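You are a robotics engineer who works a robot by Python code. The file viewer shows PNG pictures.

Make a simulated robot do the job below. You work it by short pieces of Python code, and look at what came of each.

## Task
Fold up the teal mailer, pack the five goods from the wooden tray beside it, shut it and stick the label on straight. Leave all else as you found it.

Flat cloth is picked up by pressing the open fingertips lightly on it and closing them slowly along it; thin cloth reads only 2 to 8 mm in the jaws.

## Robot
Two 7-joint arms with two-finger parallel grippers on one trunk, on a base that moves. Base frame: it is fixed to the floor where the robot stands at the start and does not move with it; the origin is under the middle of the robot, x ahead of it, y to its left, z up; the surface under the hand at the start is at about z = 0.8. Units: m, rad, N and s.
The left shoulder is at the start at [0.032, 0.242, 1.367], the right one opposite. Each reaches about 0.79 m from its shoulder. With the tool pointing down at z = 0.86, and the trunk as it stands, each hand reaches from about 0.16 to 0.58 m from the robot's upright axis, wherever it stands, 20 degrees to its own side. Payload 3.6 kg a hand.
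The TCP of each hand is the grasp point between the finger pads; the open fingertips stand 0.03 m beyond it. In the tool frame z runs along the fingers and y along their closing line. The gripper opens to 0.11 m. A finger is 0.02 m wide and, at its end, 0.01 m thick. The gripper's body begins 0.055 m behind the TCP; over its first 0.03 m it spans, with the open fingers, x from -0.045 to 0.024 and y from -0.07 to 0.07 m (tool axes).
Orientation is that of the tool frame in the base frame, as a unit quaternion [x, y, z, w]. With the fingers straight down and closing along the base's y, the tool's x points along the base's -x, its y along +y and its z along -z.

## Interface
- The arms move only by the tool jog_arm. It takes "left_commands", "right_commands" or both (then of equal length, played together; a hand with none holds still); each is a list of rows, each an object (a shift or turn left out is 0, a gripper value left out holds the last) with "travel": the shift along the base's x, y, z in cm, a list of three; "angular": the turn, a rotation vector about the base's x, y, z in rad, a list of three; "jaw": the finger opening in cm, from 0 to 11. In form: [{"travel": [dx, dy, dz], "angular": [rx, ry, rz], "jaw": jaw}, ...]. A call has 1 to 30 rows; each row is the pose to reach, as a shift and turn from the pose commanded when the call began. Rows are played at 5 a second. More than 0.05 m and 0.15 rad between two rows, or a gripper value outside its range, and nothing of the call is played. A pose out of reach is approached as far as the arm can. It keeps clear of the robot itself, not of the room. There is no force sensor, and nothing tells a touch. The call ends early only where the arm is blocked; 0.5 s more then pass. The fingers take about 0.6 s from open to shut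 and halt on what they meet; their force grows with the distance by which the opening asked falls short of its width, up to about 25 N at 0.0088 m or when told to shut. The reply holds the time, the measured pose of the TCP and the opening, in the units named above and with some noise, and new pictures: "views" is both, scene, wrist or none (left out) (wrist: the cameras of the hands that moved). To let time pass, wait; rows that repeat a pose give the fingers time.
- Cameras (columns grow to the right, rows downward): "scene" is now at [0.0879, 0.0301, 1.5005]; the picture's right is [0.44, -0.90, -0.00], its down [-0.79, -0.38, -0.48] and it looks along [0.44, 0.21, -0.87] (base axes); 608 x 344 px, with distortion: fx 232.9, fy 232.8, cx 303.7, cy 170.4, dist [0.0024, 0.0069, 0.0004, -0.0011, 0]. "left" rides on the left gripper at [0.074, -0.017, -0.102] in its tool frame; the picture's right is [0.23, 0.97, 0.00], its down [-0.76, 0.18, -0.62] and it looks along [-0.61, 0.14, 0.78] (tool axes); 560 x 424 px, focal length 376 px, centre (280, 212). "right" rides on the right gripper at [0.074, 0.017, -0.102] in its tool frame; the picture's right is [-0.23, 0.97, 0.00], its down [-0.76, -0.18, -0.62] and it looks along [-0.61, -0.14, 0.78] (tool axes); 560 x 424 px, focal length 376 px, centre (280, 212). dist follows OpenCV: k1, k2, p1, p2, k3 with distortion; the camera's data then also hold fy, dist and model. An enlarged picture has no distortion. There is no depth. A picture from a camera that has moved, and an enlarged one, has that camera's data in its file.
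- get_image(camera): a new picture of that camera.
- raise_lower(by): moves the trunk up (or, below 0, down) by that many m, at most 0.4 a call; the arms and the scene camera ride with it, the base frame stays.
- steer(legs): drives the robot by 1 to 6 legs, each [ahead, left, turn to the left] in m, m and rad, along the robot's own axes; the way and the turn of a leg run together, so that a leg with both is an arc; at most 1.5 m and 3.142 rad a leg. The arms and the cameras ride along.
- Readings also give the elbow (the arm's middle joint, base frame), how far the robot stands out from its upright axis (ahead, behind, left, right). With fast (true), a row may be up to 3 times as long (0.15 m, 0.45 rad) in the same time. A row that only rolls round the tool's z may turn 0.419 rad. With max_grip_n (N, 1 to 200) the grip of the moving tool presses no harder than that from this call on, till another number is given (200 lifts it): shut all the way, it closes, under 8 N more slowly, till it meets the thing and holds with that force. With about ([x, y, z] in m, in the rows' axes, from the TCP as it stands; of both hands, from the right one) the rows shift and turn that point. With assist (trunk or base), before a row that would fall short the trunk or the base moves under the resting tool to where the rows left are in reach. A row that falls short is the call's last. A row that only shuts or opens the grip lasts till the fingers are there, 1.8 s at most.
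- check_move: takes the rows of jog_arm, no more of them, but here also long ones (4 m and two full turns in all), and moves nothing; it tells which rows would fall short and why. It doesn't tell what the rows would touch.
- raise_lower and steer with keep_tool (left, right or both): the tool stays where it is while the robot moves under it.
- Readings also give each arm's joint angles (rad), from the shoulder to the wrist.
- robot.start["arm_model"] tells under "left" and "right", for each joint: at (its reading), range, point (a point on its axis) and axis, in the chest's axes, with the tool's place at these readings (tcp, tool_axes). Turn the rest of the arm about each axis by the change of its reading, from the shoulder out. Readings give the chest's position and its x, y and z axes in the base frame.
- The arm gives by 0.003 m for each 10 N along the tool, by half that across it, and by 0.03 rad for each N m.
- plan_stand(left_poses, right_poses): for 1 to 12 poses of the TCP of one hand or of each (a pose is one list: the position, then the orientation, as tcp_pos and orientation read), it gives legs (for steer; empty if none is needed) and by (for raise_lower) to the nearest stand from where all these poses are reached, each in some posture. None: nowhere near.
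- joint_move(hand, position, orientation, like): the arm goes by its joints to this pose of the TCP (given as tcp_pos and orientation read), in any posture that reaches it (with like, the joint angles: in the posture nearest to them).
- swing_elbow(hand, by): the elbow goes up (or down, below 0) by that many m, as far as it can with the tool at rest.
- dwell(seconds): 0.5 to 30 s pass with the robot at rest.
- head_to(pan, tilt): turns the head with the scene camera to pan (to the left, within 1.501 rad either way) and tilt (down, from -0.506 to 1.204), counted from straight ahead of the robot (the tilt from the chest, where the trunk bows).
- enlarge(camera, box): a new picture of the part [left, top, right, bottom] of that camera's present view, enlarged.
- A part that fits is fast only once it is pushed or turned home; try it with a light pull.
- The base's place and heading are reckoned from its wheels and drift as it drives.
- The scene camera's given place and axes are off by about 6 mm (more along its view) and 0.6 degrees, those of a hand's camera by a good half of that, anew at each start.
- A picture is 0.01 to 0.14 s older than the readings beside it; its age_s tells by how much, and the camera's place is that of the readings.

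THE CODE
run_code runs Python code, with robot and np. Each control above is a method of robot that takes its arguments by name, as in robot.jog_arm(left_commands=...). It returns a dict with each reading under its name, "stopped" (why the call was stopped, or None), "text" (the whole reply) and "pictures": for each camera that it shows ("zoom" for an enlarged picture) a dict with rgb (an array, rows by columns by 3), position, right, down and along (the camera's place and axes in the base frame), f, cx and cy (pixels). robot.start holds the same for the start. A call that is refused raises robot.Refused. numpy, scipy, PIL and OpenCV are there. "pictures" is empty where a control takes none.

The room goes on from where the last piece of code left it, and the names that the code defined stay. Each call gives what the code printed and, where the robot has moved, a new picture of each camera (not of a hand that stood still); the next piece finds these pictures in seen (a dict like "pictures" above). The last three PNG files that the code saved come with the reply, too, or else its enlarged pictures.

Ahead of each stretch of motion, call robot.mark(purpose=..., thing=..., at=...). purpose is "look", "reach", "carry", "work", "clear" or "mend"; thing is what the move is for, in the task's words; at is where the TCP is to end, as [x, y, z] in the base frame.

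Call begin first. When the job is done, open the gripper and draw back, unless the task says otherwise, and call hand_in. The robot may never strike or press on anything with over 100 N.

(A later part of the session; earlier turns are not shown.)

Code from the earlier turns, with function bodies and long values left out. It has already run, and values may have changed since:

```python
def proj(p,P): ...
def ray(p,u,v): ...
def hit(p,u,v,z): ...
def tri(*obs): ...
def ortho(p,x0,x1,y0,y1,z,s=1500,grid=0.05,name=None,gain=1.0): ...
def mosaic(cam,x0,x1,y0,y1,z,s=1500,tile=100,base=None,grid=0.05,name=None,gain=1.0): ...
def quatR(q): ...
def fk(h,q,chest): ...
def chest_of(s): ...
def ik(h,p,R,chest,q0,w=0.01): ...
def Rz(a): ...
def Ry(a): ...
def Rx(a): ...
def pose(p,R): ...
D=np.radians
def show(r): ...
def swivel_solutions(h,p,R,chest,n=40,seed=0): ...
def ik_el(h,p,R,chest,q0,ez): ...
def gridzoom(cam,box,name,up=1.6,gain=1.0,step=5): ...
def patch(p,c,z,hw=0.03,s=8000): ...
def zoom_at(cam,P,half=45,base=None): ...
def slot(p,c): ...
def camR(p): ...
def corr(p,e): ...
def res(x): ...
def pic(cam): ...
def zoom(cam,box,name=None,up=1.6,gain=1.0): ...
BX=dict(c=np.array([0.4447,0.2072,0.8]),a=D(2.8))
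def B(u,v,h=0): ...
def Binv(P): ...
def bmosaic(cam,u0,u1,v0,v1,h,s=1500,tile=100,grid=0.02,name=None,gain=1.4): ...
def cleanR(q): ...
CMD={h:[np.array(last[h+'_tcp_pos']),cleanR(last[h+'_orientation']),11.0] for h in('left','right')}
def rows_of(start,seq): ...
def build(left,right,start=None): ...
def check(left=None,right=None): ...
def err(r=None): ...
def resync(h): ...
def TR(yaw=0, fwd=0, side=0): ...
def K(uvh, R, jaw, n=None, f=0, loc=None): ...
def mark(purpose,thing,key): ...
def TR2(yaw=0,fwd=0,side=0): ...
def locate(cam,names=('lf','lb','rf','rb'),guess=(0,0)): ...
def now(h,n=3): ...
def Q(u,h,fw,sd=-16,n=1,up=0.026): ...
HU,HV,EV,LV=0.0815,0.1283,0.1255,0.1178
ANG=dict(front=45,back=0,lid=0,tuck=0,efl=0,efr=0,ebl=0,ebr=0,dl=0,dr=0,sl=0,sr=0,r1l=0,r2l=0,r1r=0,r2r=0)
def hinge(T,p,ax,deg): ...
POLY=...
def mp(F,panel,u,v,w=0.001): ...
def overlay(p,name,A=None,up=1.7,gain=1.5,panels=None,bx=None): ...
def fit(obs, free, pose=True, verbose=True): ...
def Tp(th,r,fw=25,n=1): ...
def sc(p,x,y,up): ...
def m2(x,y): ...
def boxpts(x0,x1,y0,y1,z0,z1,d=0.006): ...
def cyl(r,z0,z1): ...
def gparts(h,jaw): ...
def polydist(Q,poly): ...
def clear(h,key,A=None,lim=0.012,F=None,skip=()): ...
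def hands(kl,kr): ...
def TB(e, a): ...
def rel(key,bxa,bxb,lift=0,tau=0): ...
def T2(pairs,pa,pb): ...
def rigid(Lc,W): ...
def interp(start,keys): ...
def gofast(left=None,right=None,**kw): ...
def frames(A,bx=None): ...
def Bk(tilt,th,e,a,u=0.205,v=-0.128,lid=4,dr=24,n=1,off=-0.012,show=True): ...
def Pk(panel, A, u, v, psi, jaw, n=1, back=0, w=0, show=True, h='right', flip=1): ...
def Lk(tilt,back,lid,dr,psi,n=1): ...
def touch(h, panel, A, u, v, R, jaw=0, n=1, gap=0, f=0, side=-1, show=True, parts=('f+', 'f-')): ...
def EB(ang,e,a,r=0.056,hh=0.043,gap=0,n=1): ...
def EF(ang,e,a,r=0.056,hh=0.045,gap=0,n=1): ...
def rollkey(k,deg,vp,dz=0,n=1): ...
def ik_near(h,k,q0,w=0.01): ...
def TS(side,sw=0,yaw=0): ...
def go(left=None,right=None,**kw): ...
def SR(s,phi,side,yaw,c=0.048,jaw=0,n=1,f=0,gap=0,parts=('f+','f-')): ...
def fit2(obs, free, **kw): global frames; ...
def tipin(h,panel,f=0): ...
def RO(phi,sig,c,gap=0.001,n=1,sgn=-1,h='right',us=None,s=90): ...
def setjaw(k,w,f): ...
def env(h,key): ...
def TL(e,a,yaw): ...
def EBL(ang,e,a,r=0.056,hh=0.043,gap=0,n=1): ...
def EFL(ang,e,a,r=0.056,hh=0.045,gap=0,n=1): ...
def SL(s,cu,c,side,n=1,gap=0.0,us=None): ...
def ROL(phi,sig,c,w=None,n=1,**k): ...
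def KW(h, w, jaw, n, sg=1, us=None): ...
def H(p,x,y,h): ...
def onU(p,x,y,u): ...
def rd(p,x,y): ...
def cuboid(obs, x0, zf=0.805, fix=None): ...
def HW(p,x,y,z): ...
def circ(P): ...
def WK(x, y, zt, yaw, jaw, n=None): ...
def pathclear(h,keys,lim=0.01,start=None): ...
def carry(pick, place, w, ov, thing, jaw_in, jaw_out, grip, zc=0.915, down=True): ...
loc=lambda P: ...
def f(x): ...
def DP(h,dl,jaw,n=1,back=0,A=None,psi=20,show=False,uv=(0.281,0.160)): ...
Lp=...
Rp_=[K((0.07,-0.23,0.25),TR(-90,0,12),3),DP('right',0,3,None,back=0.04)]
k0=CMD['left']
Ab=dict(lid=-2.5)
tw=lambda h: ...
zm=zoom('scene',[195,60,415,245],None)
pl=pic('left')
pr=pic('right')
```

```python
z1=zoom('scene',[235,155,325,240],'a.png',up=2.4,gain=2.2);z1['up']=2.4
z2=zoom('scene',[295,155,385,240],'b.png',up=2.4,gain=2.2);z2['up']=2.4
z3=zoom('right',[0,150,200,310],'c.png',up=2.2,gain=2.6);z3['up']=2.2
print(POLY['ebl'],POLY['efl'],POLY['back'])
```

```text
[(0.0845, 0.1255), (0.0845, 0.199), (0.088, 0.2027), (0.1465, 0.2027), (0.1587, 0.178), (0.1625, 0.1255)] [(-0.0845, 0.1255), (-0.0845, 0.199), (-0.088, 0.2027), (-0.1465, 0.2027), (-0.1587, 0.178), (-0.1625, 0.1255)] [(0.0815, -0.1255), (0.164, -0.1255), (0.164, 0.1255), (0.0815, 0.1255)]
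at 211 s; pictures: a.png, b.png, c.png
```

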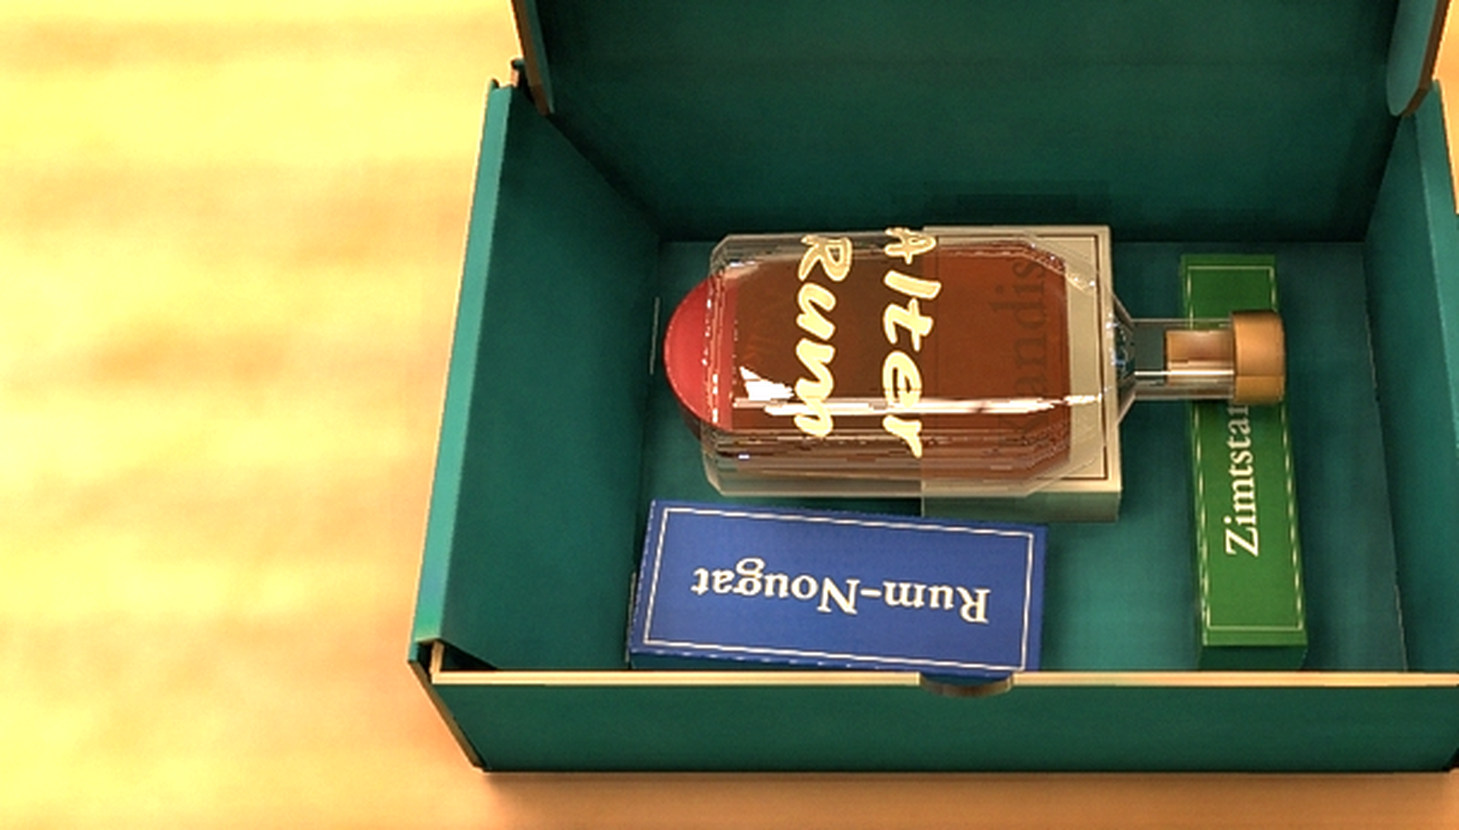

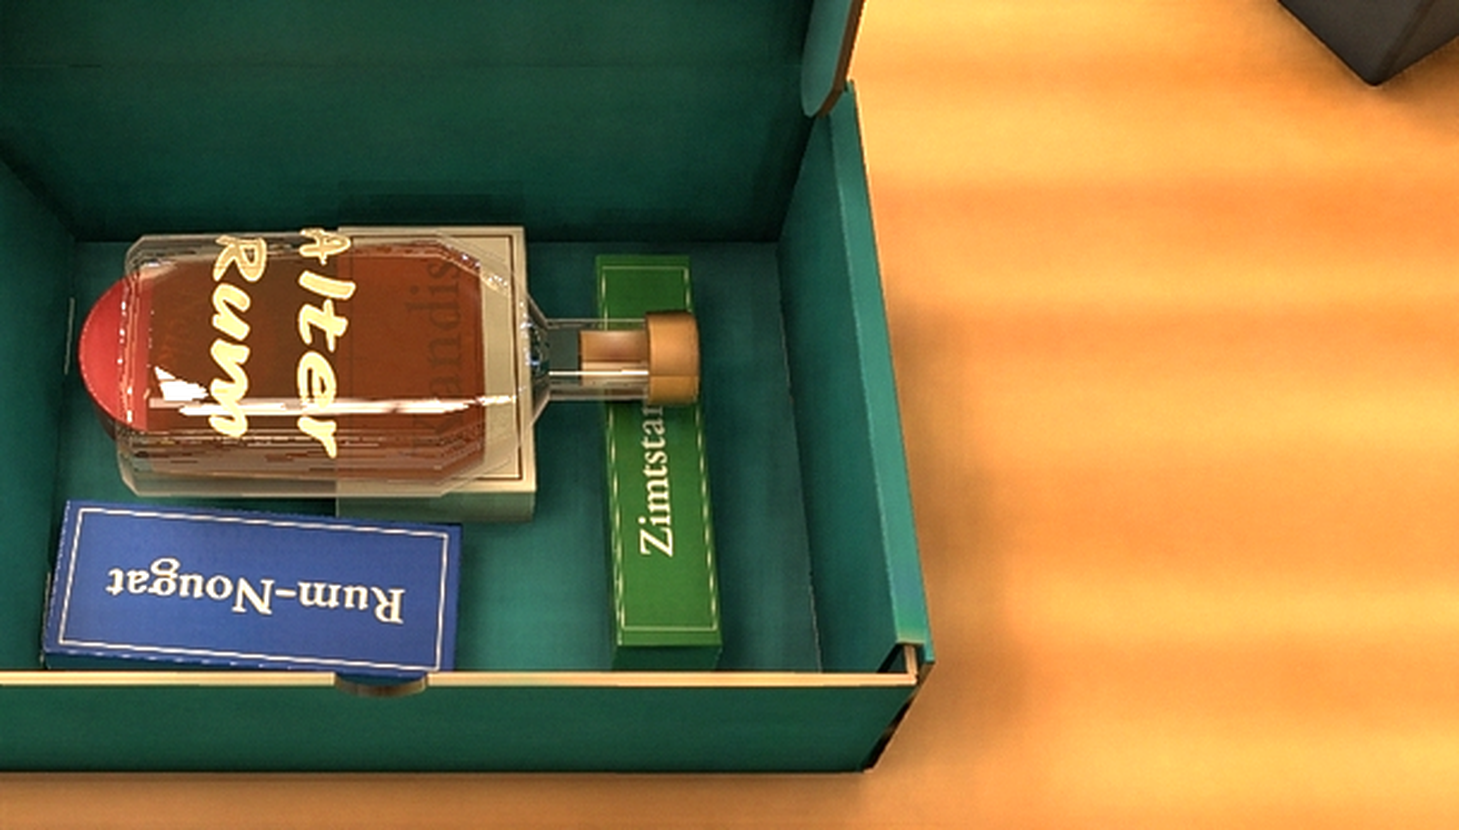

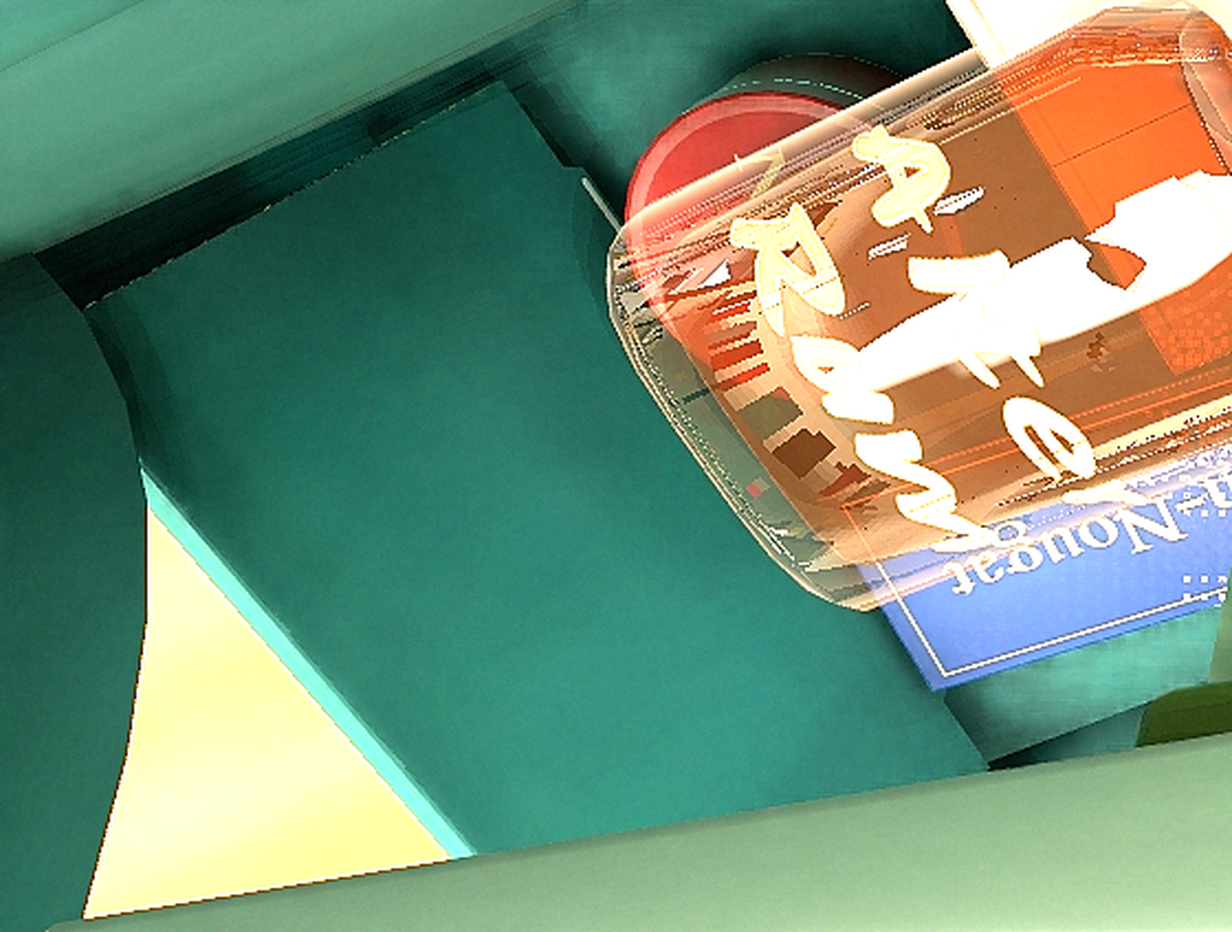

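```python
obs=[(z1,433,678,'front',-0.1647,EV),(z1,415,659,'sl',-0.083,0.212),(z1,487,768,'front',-0.083,EV),(z2,915,678,'front',-0.1647,-EV),(z2,928,662,'sr',-0.083,-0.212),(z2,866,768,'front',-0.083,-EV),(z1,516,64,'back',0.164,EV),(z1,495,85,'sl',0.083,0.212),
(pr,466,76,'lid',0.323,-0.1178),(pl,603,224,'dl',0.2905,0.191),(pl,612,18,'dl',0.234,0.191),(z3,500,82,'r2l',0.076,0.3),(z3,988,770,'r2l',-0.076,0.3),(z3,84,917,'dl',0.234,0.191),(pr,572,118,'back',0.164,-EV)]
obs=obs[:13]+obs[14:]
ANG.update(r1l=62,r2l=95)
fit(obs,['back','lid','dl','sl','r1l','r2l','front'])
overlay(zm,'s.png',up=2.3,gain=1.6);overlay(pr,'r.png',up=2,gain=1.6)
print('nougat',[H(z1,x,y,0.0155) for x,y in[(652,501),(1048,525),(628,654)]],'tin edge',H(z1,664,350,0.0245),'flask base',H(z1,705,350,0.06),H(z1,705,350,0.045))
F=frames(ANG);print([Binv(mp(F,'r2l',0,0.219+c,-0.001)).round(3) for c in(0,0.04,0.06,0.081)])
```

```text
c [0.4306 0.1966 0.8   ] a -0.44 {'back': 83.5, 'lid': -0.8, 'dl': 103.3, 'sl': 88.6, 'r1l': 81.3, 'r2l': 77.4, 'front': 86.2} res mm [0.4 1.6 1.8 0.9 0.7 3.3 1.4 0.8 1.5 0.7 1.3 0.7 0.1 2.2]
nougat [array([-0.0103,  0.0871,  0.0155]), array([-0.0177, -0.0225,  0.0155]), array([-0.0545,  0.0904,  0.0155])] tin edge [0.0322 0.0857 0.0245] flask base [0.0133 0.0696 0.06  ] [0.0213 0.0715 0.045 ]
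[array([-0.   ,  0.122,  0.086]), array([0.   , 0.107, 0.049]), array([-0.   ,  0.099,  0.031]), array([0.   , 0.091, 0.012])]
at 211 s; pictures: s.png, r.png
```

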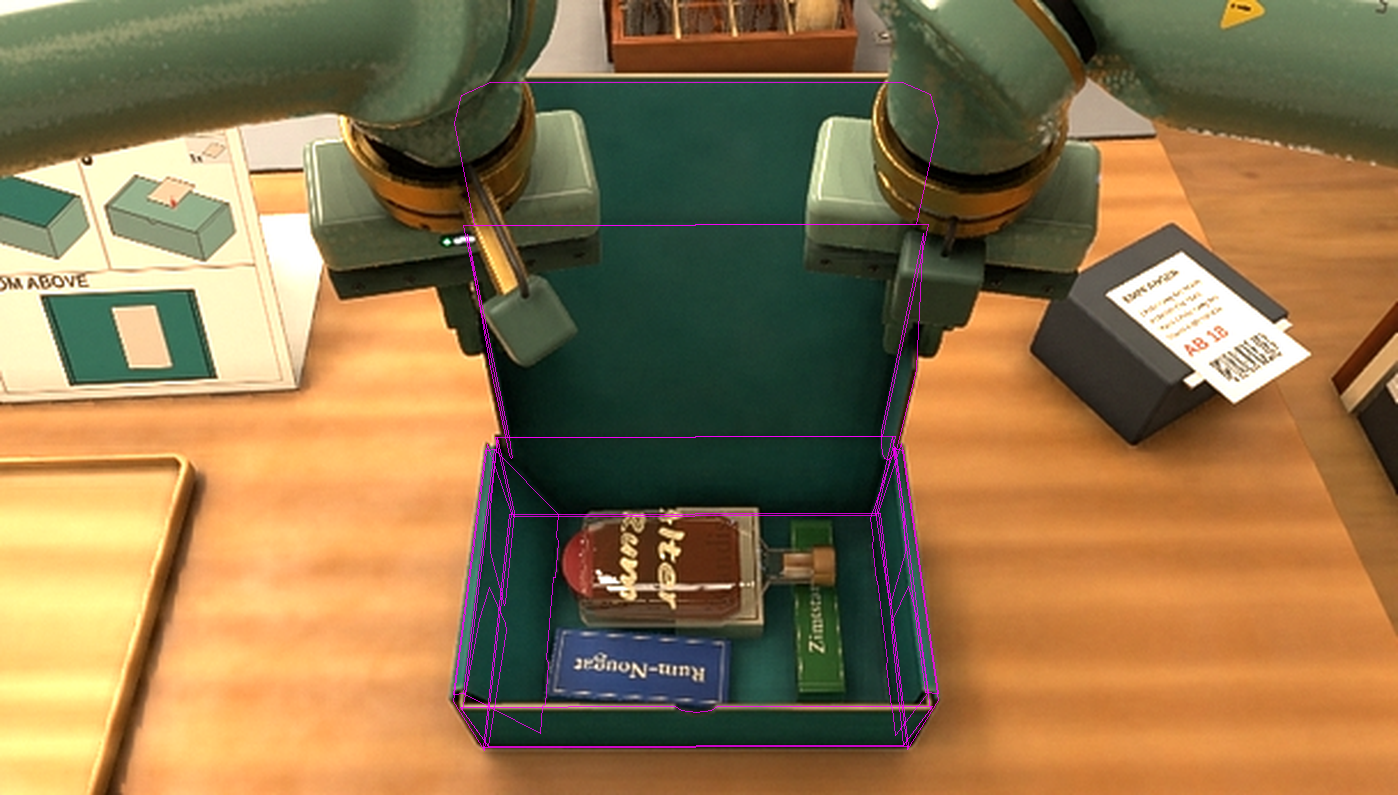

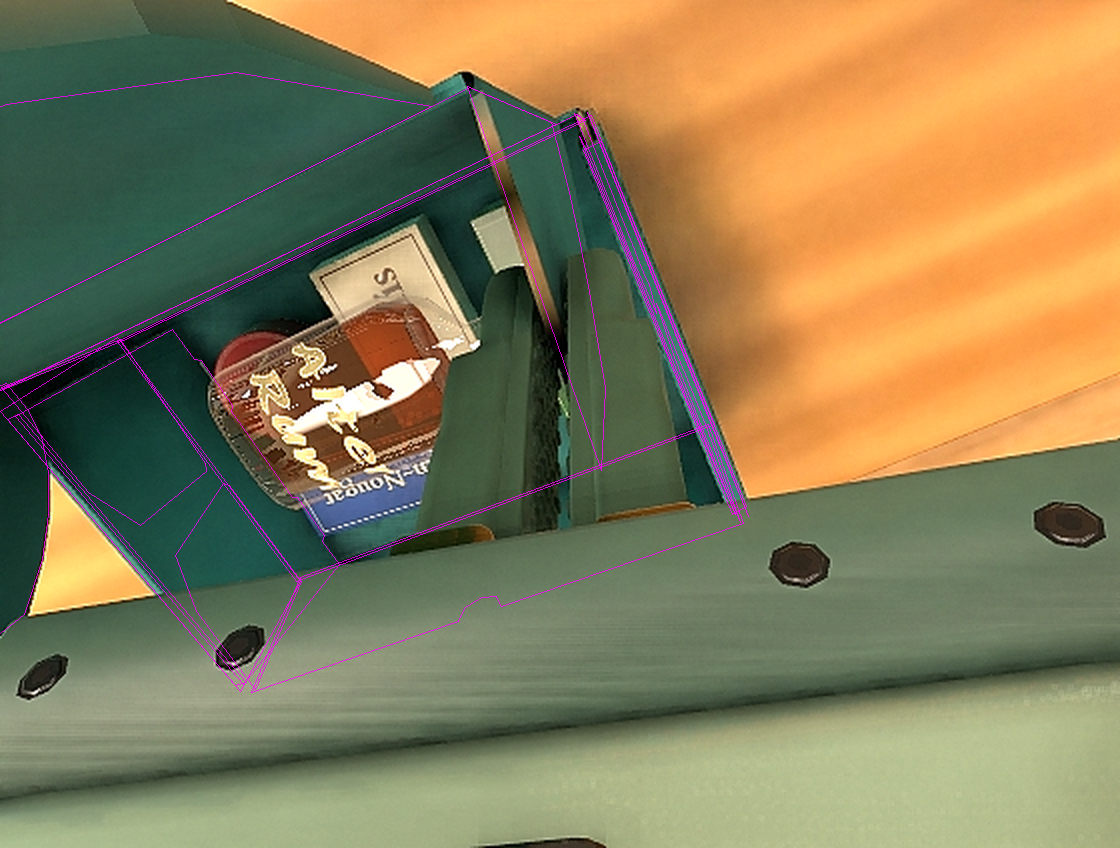

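```python
Rl=TR(0,9,0);UW=-0.027
def KL(h,w,jaw,n,out=0.0):return K((UW,HV+0.0011+out-w/2,h),Rl,jaw,n)
k0=CMD['left']
L=[(k0[0]+[-0.004,0,0.008],k0[1],2.2,1),(k0[0]+[-0.04,0.003,0.022],TR(6,12,0),3.0,None),K((UW+0.002,0.113,0.17),Rl,4.3,None),KL(0.10,0.043,4.3,None,0.005),KL(0.035,0.043,4.3,None,0.005),KL(0.022,0.043,4.3,1,0.005)]
a=DP('right',100,0.42,A=dict(back=83.5,lid=-0.8));b=DP('right',100,0.42,A=dict(back=88.5,lid=-0.5))
kr=(CMD['right'][0]+b[0]-a[0],b[1]@a[1].T@CMD['right'][1],0.42,4);print(b[0]-a[0])
A_=dict(ANG);ANG.update(dl=57,back=88)
print(pathclear('left',L[2:],lim=0.01,start=list(L[1][:3])))
mark('mend','teal mailer left side wall',L[-1])
go(left=L,right=[(CMD['right'][0],CMD['right'][1],0.42,3),kr])
zm=zoom('scene',[215,100,395,245],None);overlay(zm,'s.png',up=2.3,gain=1.8)
pl=pic('left');overlay(pl,'l.png',up=2,gain=2);pr=pic('right');overlay(pr,'r.png',up=2,gain=1.6)
```

```text
[-0.02094786  0.00016144 -0.00317113]
{'f+:sl': 3, 'f+:r1l': 3, 'f+:r2l': 10, 'f-:r2l': 3, 'carr:sl': 7, 'carr:r1l': 7}
t 213.2
left uvh [-0.0317  0.1122  0.0555] err mm [ 0.  -0.7  3.9] deg [-0.1  0.1  0.1] w 0.0431 q [ 0.95  0.58 -1.51  1.96  1.29 -1.76  1.94] el [0.3  0.59 1.08]
right uvh [ 0.0401 -0.1098  0.23  ] err mm [-1.7 -1.1 -1.1] deg [ 0.2 -0.  -0.2] w 0.0047 q [ 1.52  0.56 -1.58  2.03 -2.63  1.94  1.04] el [ 0.36 -0.18  1.22]
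at 213 s; pictures: scene, right, left, s.png, l.png, r.png
```

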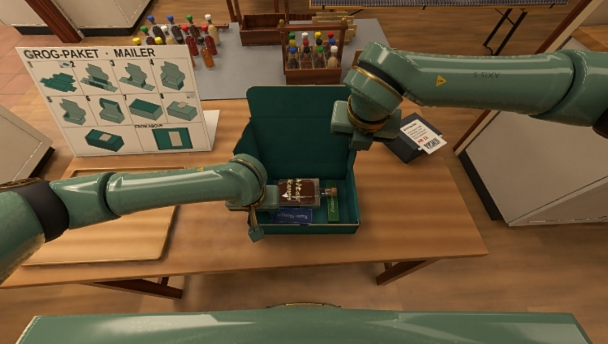

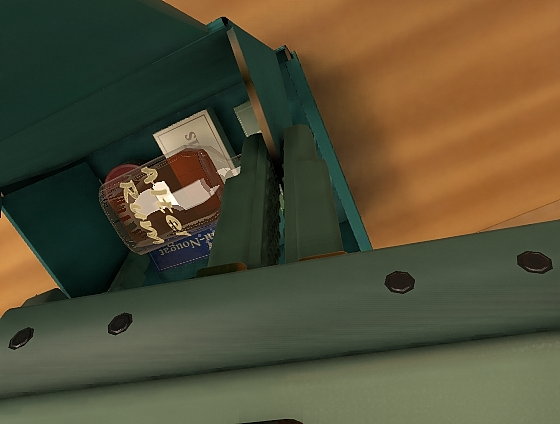

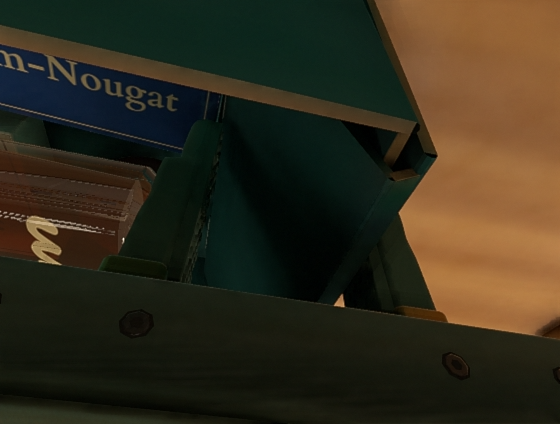

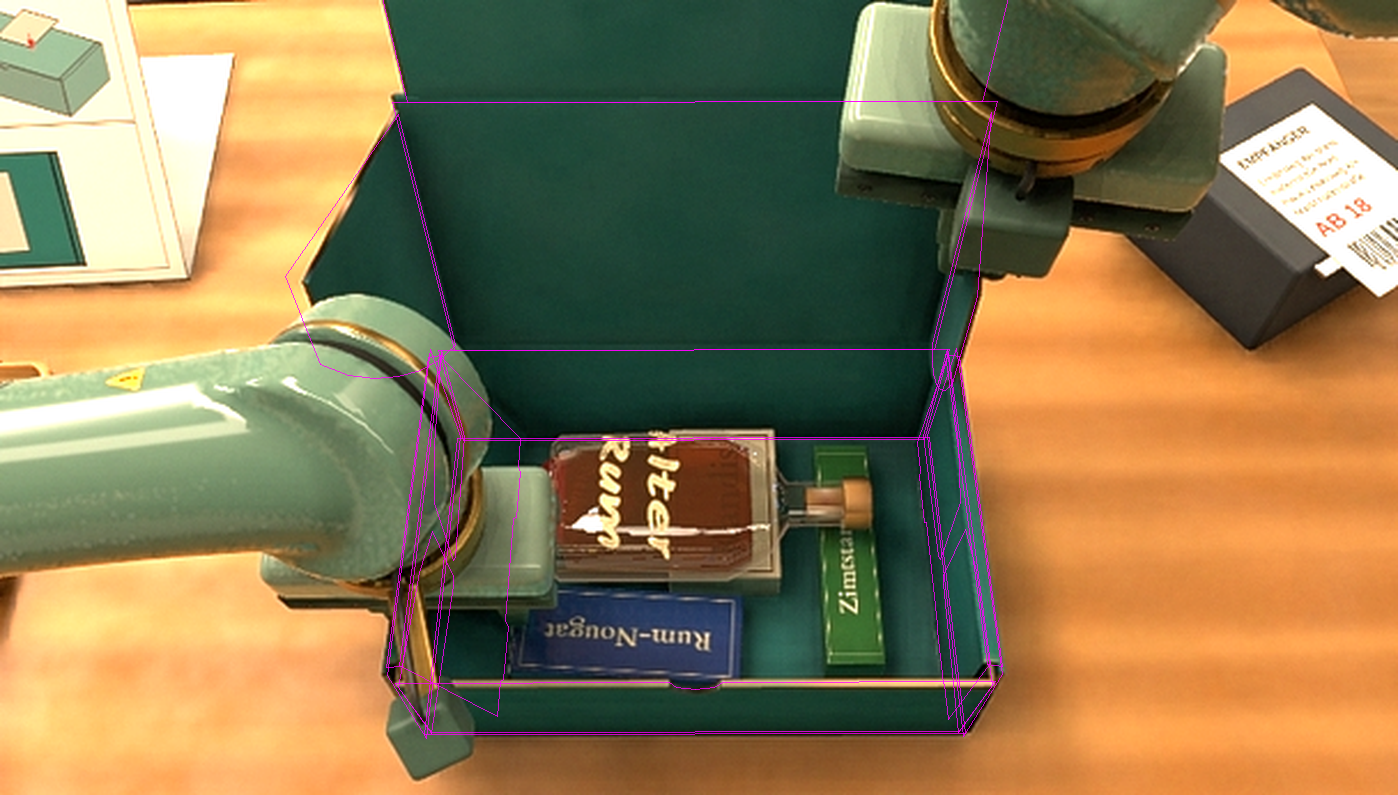

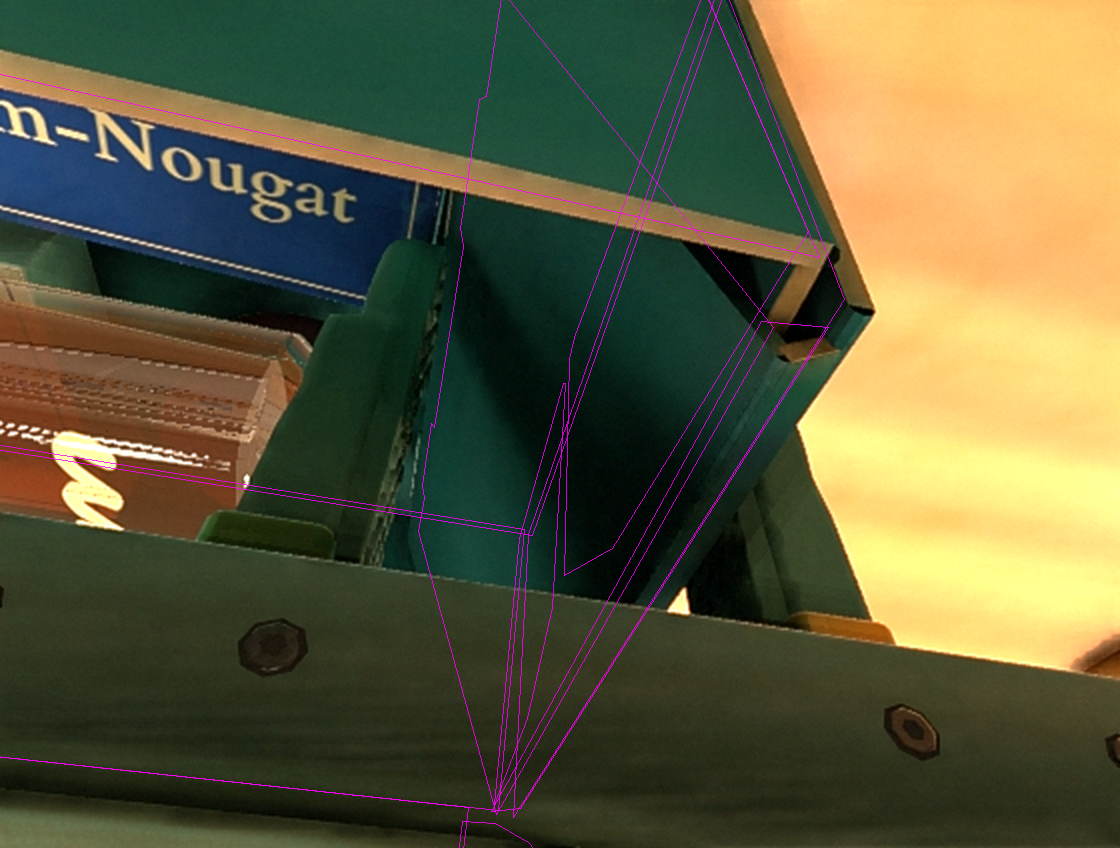

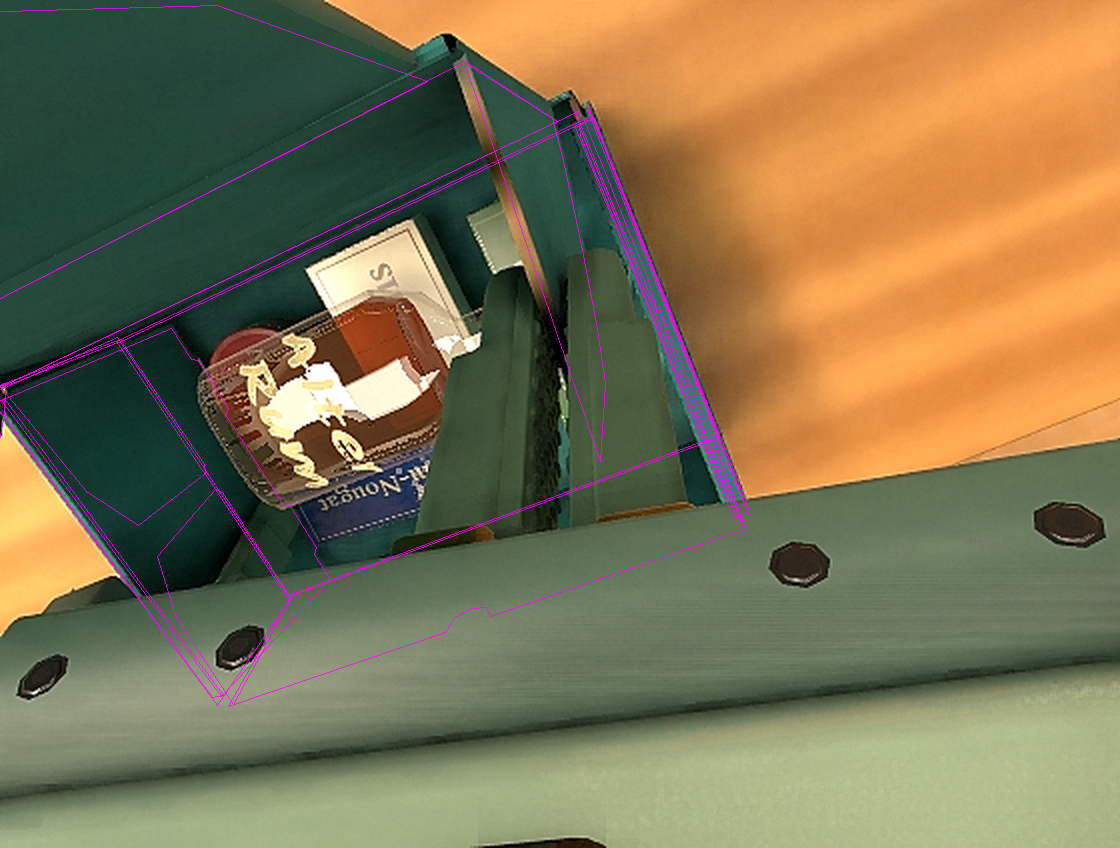

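```python
ks=[KL(0.021,0.034,3.4,1,0.002),KL(0.019,0.025,2.4,1,0.001),KL(0.0175,0.016,1.4,1,0.001),KL(0.0165,0.0095,0,2,0.0005)]
go(left=ks)
zl=zoom('left',[200,60,460,260],'l.png',up=2,gain=2.6);zl['up']=2
z3=zoom('right',[0,150,200,310],'c.png',up=2.2,gain=2.8);z3['up']=2.2
```

```text
t 214.7
left uvh [-0.0312  0.1228  0.049 ] err mm [ 0.5 -2.3  2.9] deg [ 0.1 -0.1  0.1] w 0.0091 q [ 0.94  0.61 -1.5   1.95  1.27 -1.73  1.91] el [0.29 0.59 1.08]
right uvh [ 0.0397 -0.1101  0.23  ] err mm [-2.1 -1.4 -1.1] deg [ 0.2 -0.  -0.2] w 0.0047 q [ 1.52  0.56 -1.58  2.03 -2.63  1.94  1.04] el [ 0.36 -0.18  1.22]
at 215 s; pictures: scene, left, l.png, c.png
```

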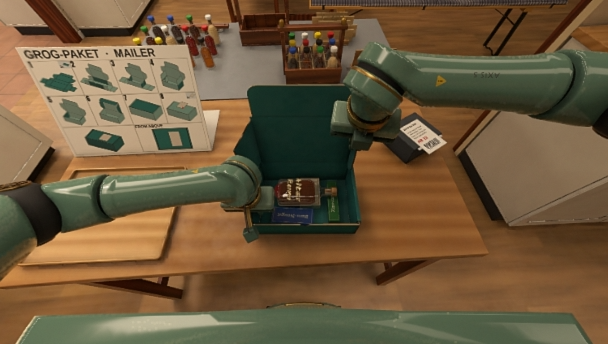

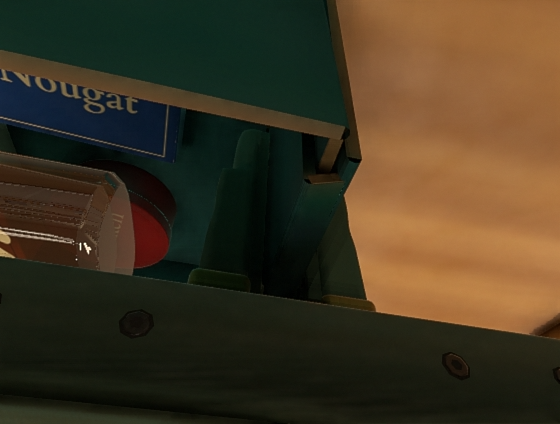

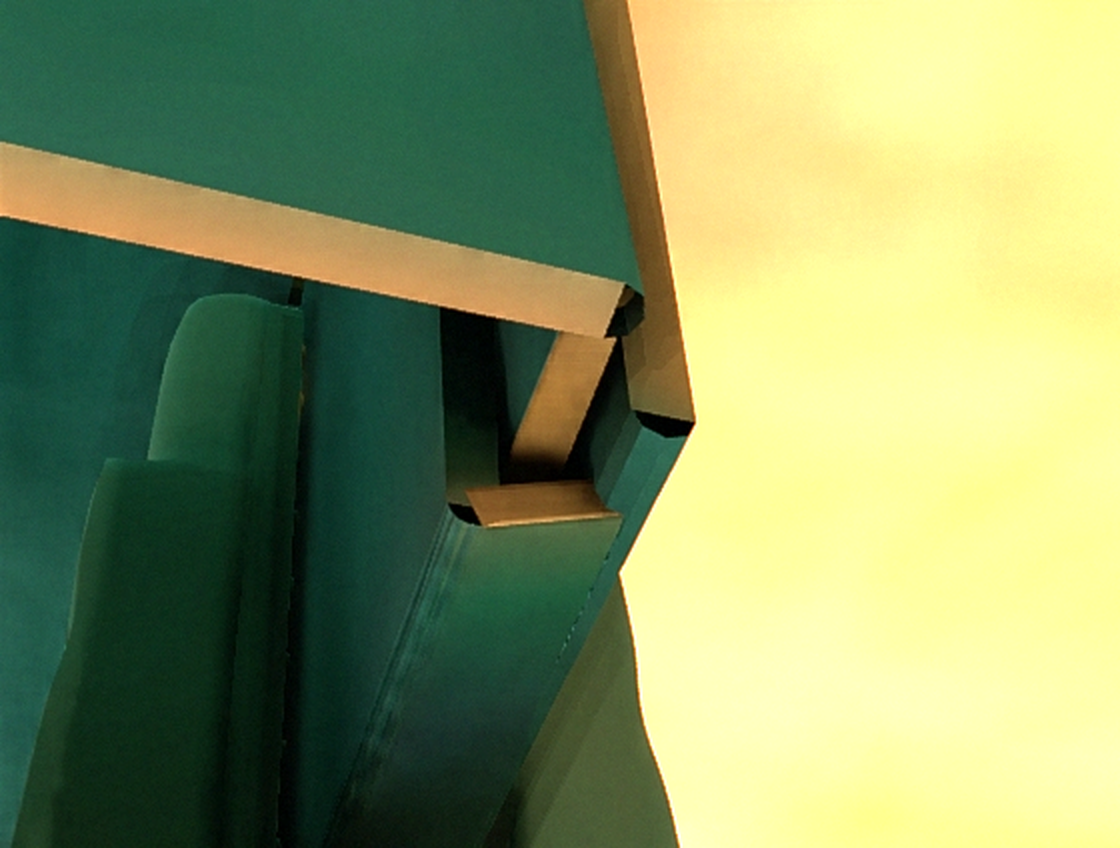

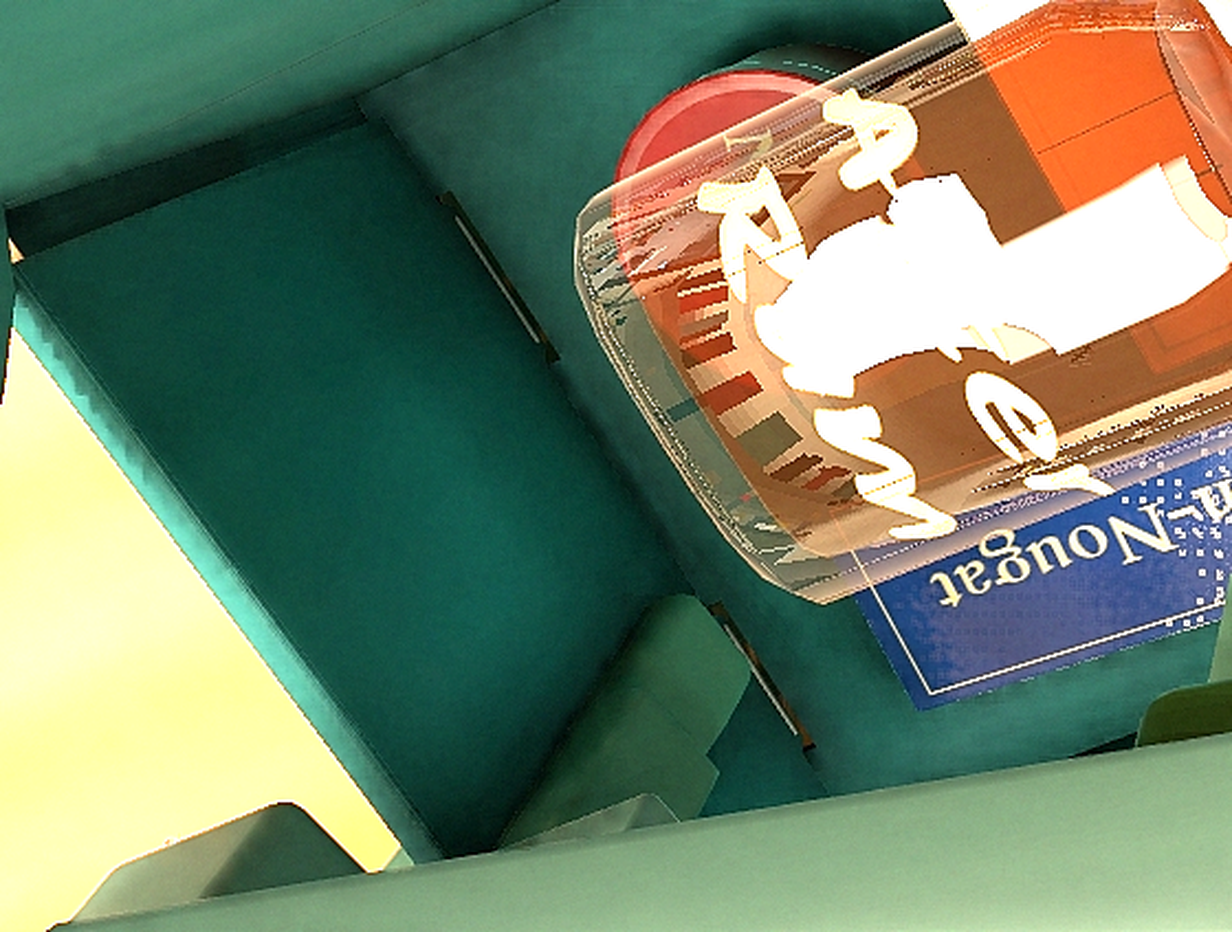

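```python
def tilt(p,a,b,sg=1):
    P0=hit(p,a[0]/p['up'],a[1]/p['up'],0.8865);m=np.degrees(np.arctan2(b[1]-a[1],b[0]-a[0]));T=np.arange(-10,45,1.);o=[]
    for tl in T:
        q=proj(p,[P0,P0+Rz(BX['a'])@[0,-sg*0.005*np.cos(D(tl)),0.005*np.sin(D(tl))]]);o.append((np.degrees(np.arctan2(*(q[1]-q[0])[::-1]))-m+180)%360-180)
    return T[np.argmin(np.abs(o))]
print('tilt before',tilt(zl,(622,516),(482,526)))
k0=CMD['left']
kd=(k0[0]+[0,-0.001,-0.0205],k0[1],0,4)
go(left=[(k0[0],k0[1],0,1),kd],max_grip_n=7)
zl=zoom('left',[220,90,480,290],'l.png',up=2,gain=2.6);zl['up']=2
z3=zoom('right',[0,150,200,310],'c.png',up=2.2,gain=2.8);z3['up']=2.2
```

```text
tilt before 20.0
t 216.3
left uvh [-0.0295  0.1236  0.034 ] err mm [ 2.2 -0.5  8.4] deg [0.  0.1 0.1] w 0.0091 q [ 0.91  0.6  -1.51  1.91  1.23 -1.69  1.87] el [0.29 0.59 1.08]
right uvh [ 0.0369 -0.1101  0.2306] err mm [-4.9 -1.3 -0.5] deg [ 0.2 -0.  -0.2] w 0.0047 q [ 1.52  0.56 -1.58  2.03 -2.63  1.94  1.04] el [ 0.36 -0.18  1.22]
at 216 s; pictures: scene, left, l.png, c.png
```

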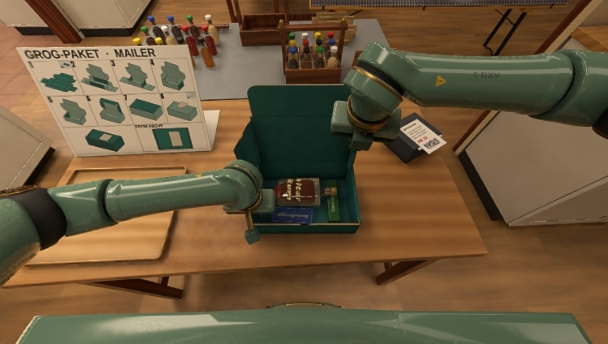

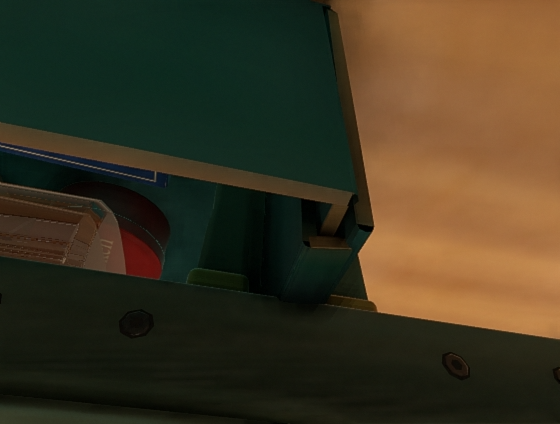

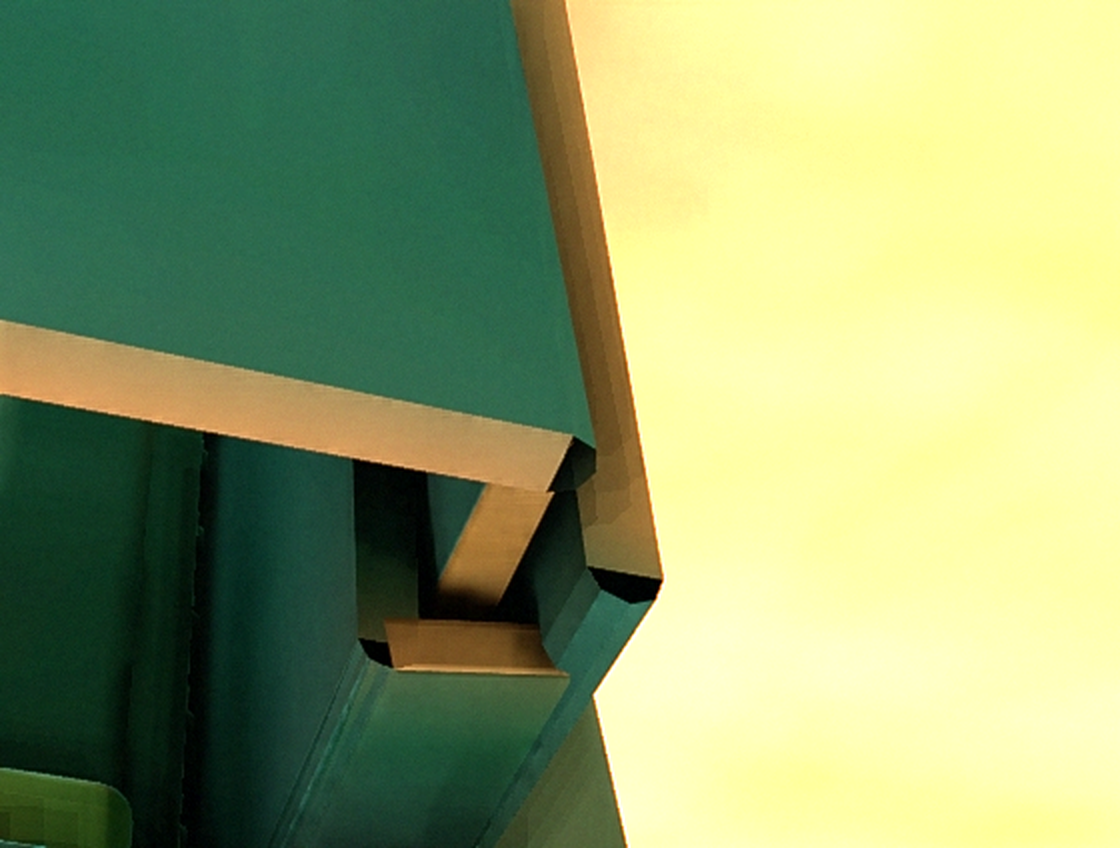

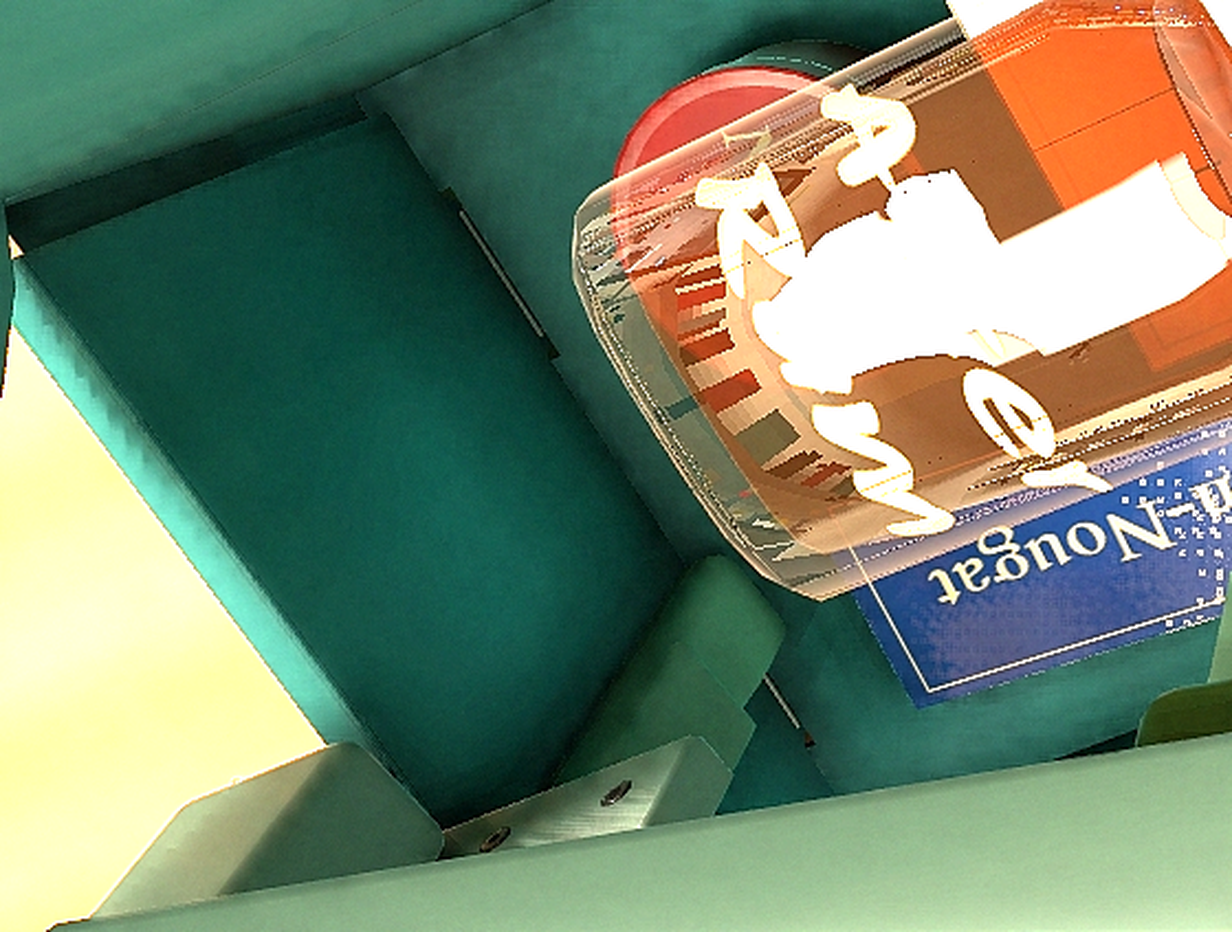

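```python
print('tilt pressed',tilt(zl,(568,675),(394,669)))
k0=CMD['left']
ks=[(k0[0],k0[1],2.4,1),(k0[0]+[-0.003,0,0.018],k0[1],2.6,2)]
mark('clear','teal mailer left side wall',ks[-1])
go(left=ks,max_grip_n=200)
zl=zoom('left',[200,60,460,260],'l.png',up=2,gain=2.6);zl['up']=2
z3=zoom('right',[0,150,200,310],'c.png',up=2.2,gain=2.8);z3['up']=2.2
z2=zoom('scene',[325,200,375,240],'b.png',up=2.2,gain=2.2);z2['up']=2.2
```

```text
tilt pressed 9.0
t 217.8
left uvh [-0.0315  0.1236  0.045 ] err mm [ 3.2 -0.5  1.4] deg [-0.3  0.3 -0. ] w 0.0266 q [ 0.92  0.61 -1.5   1.95  1.25 -1.71  1.9 ] el [0.29 0.6  1.08]
right uvh [ 0.0388 -0.1095  0.2309] err mm [-3.  -0.8 -0.2] deg [ 0.2 -0.  -0.2] w 0.0047 q [ 1.52  0.56 -1.58  2.03 -2.63  1.94  1.04] el [ 0.36 -0.19  1.22]
at 218 s; pictures: scene, left, l.png, c.png, b.png
```

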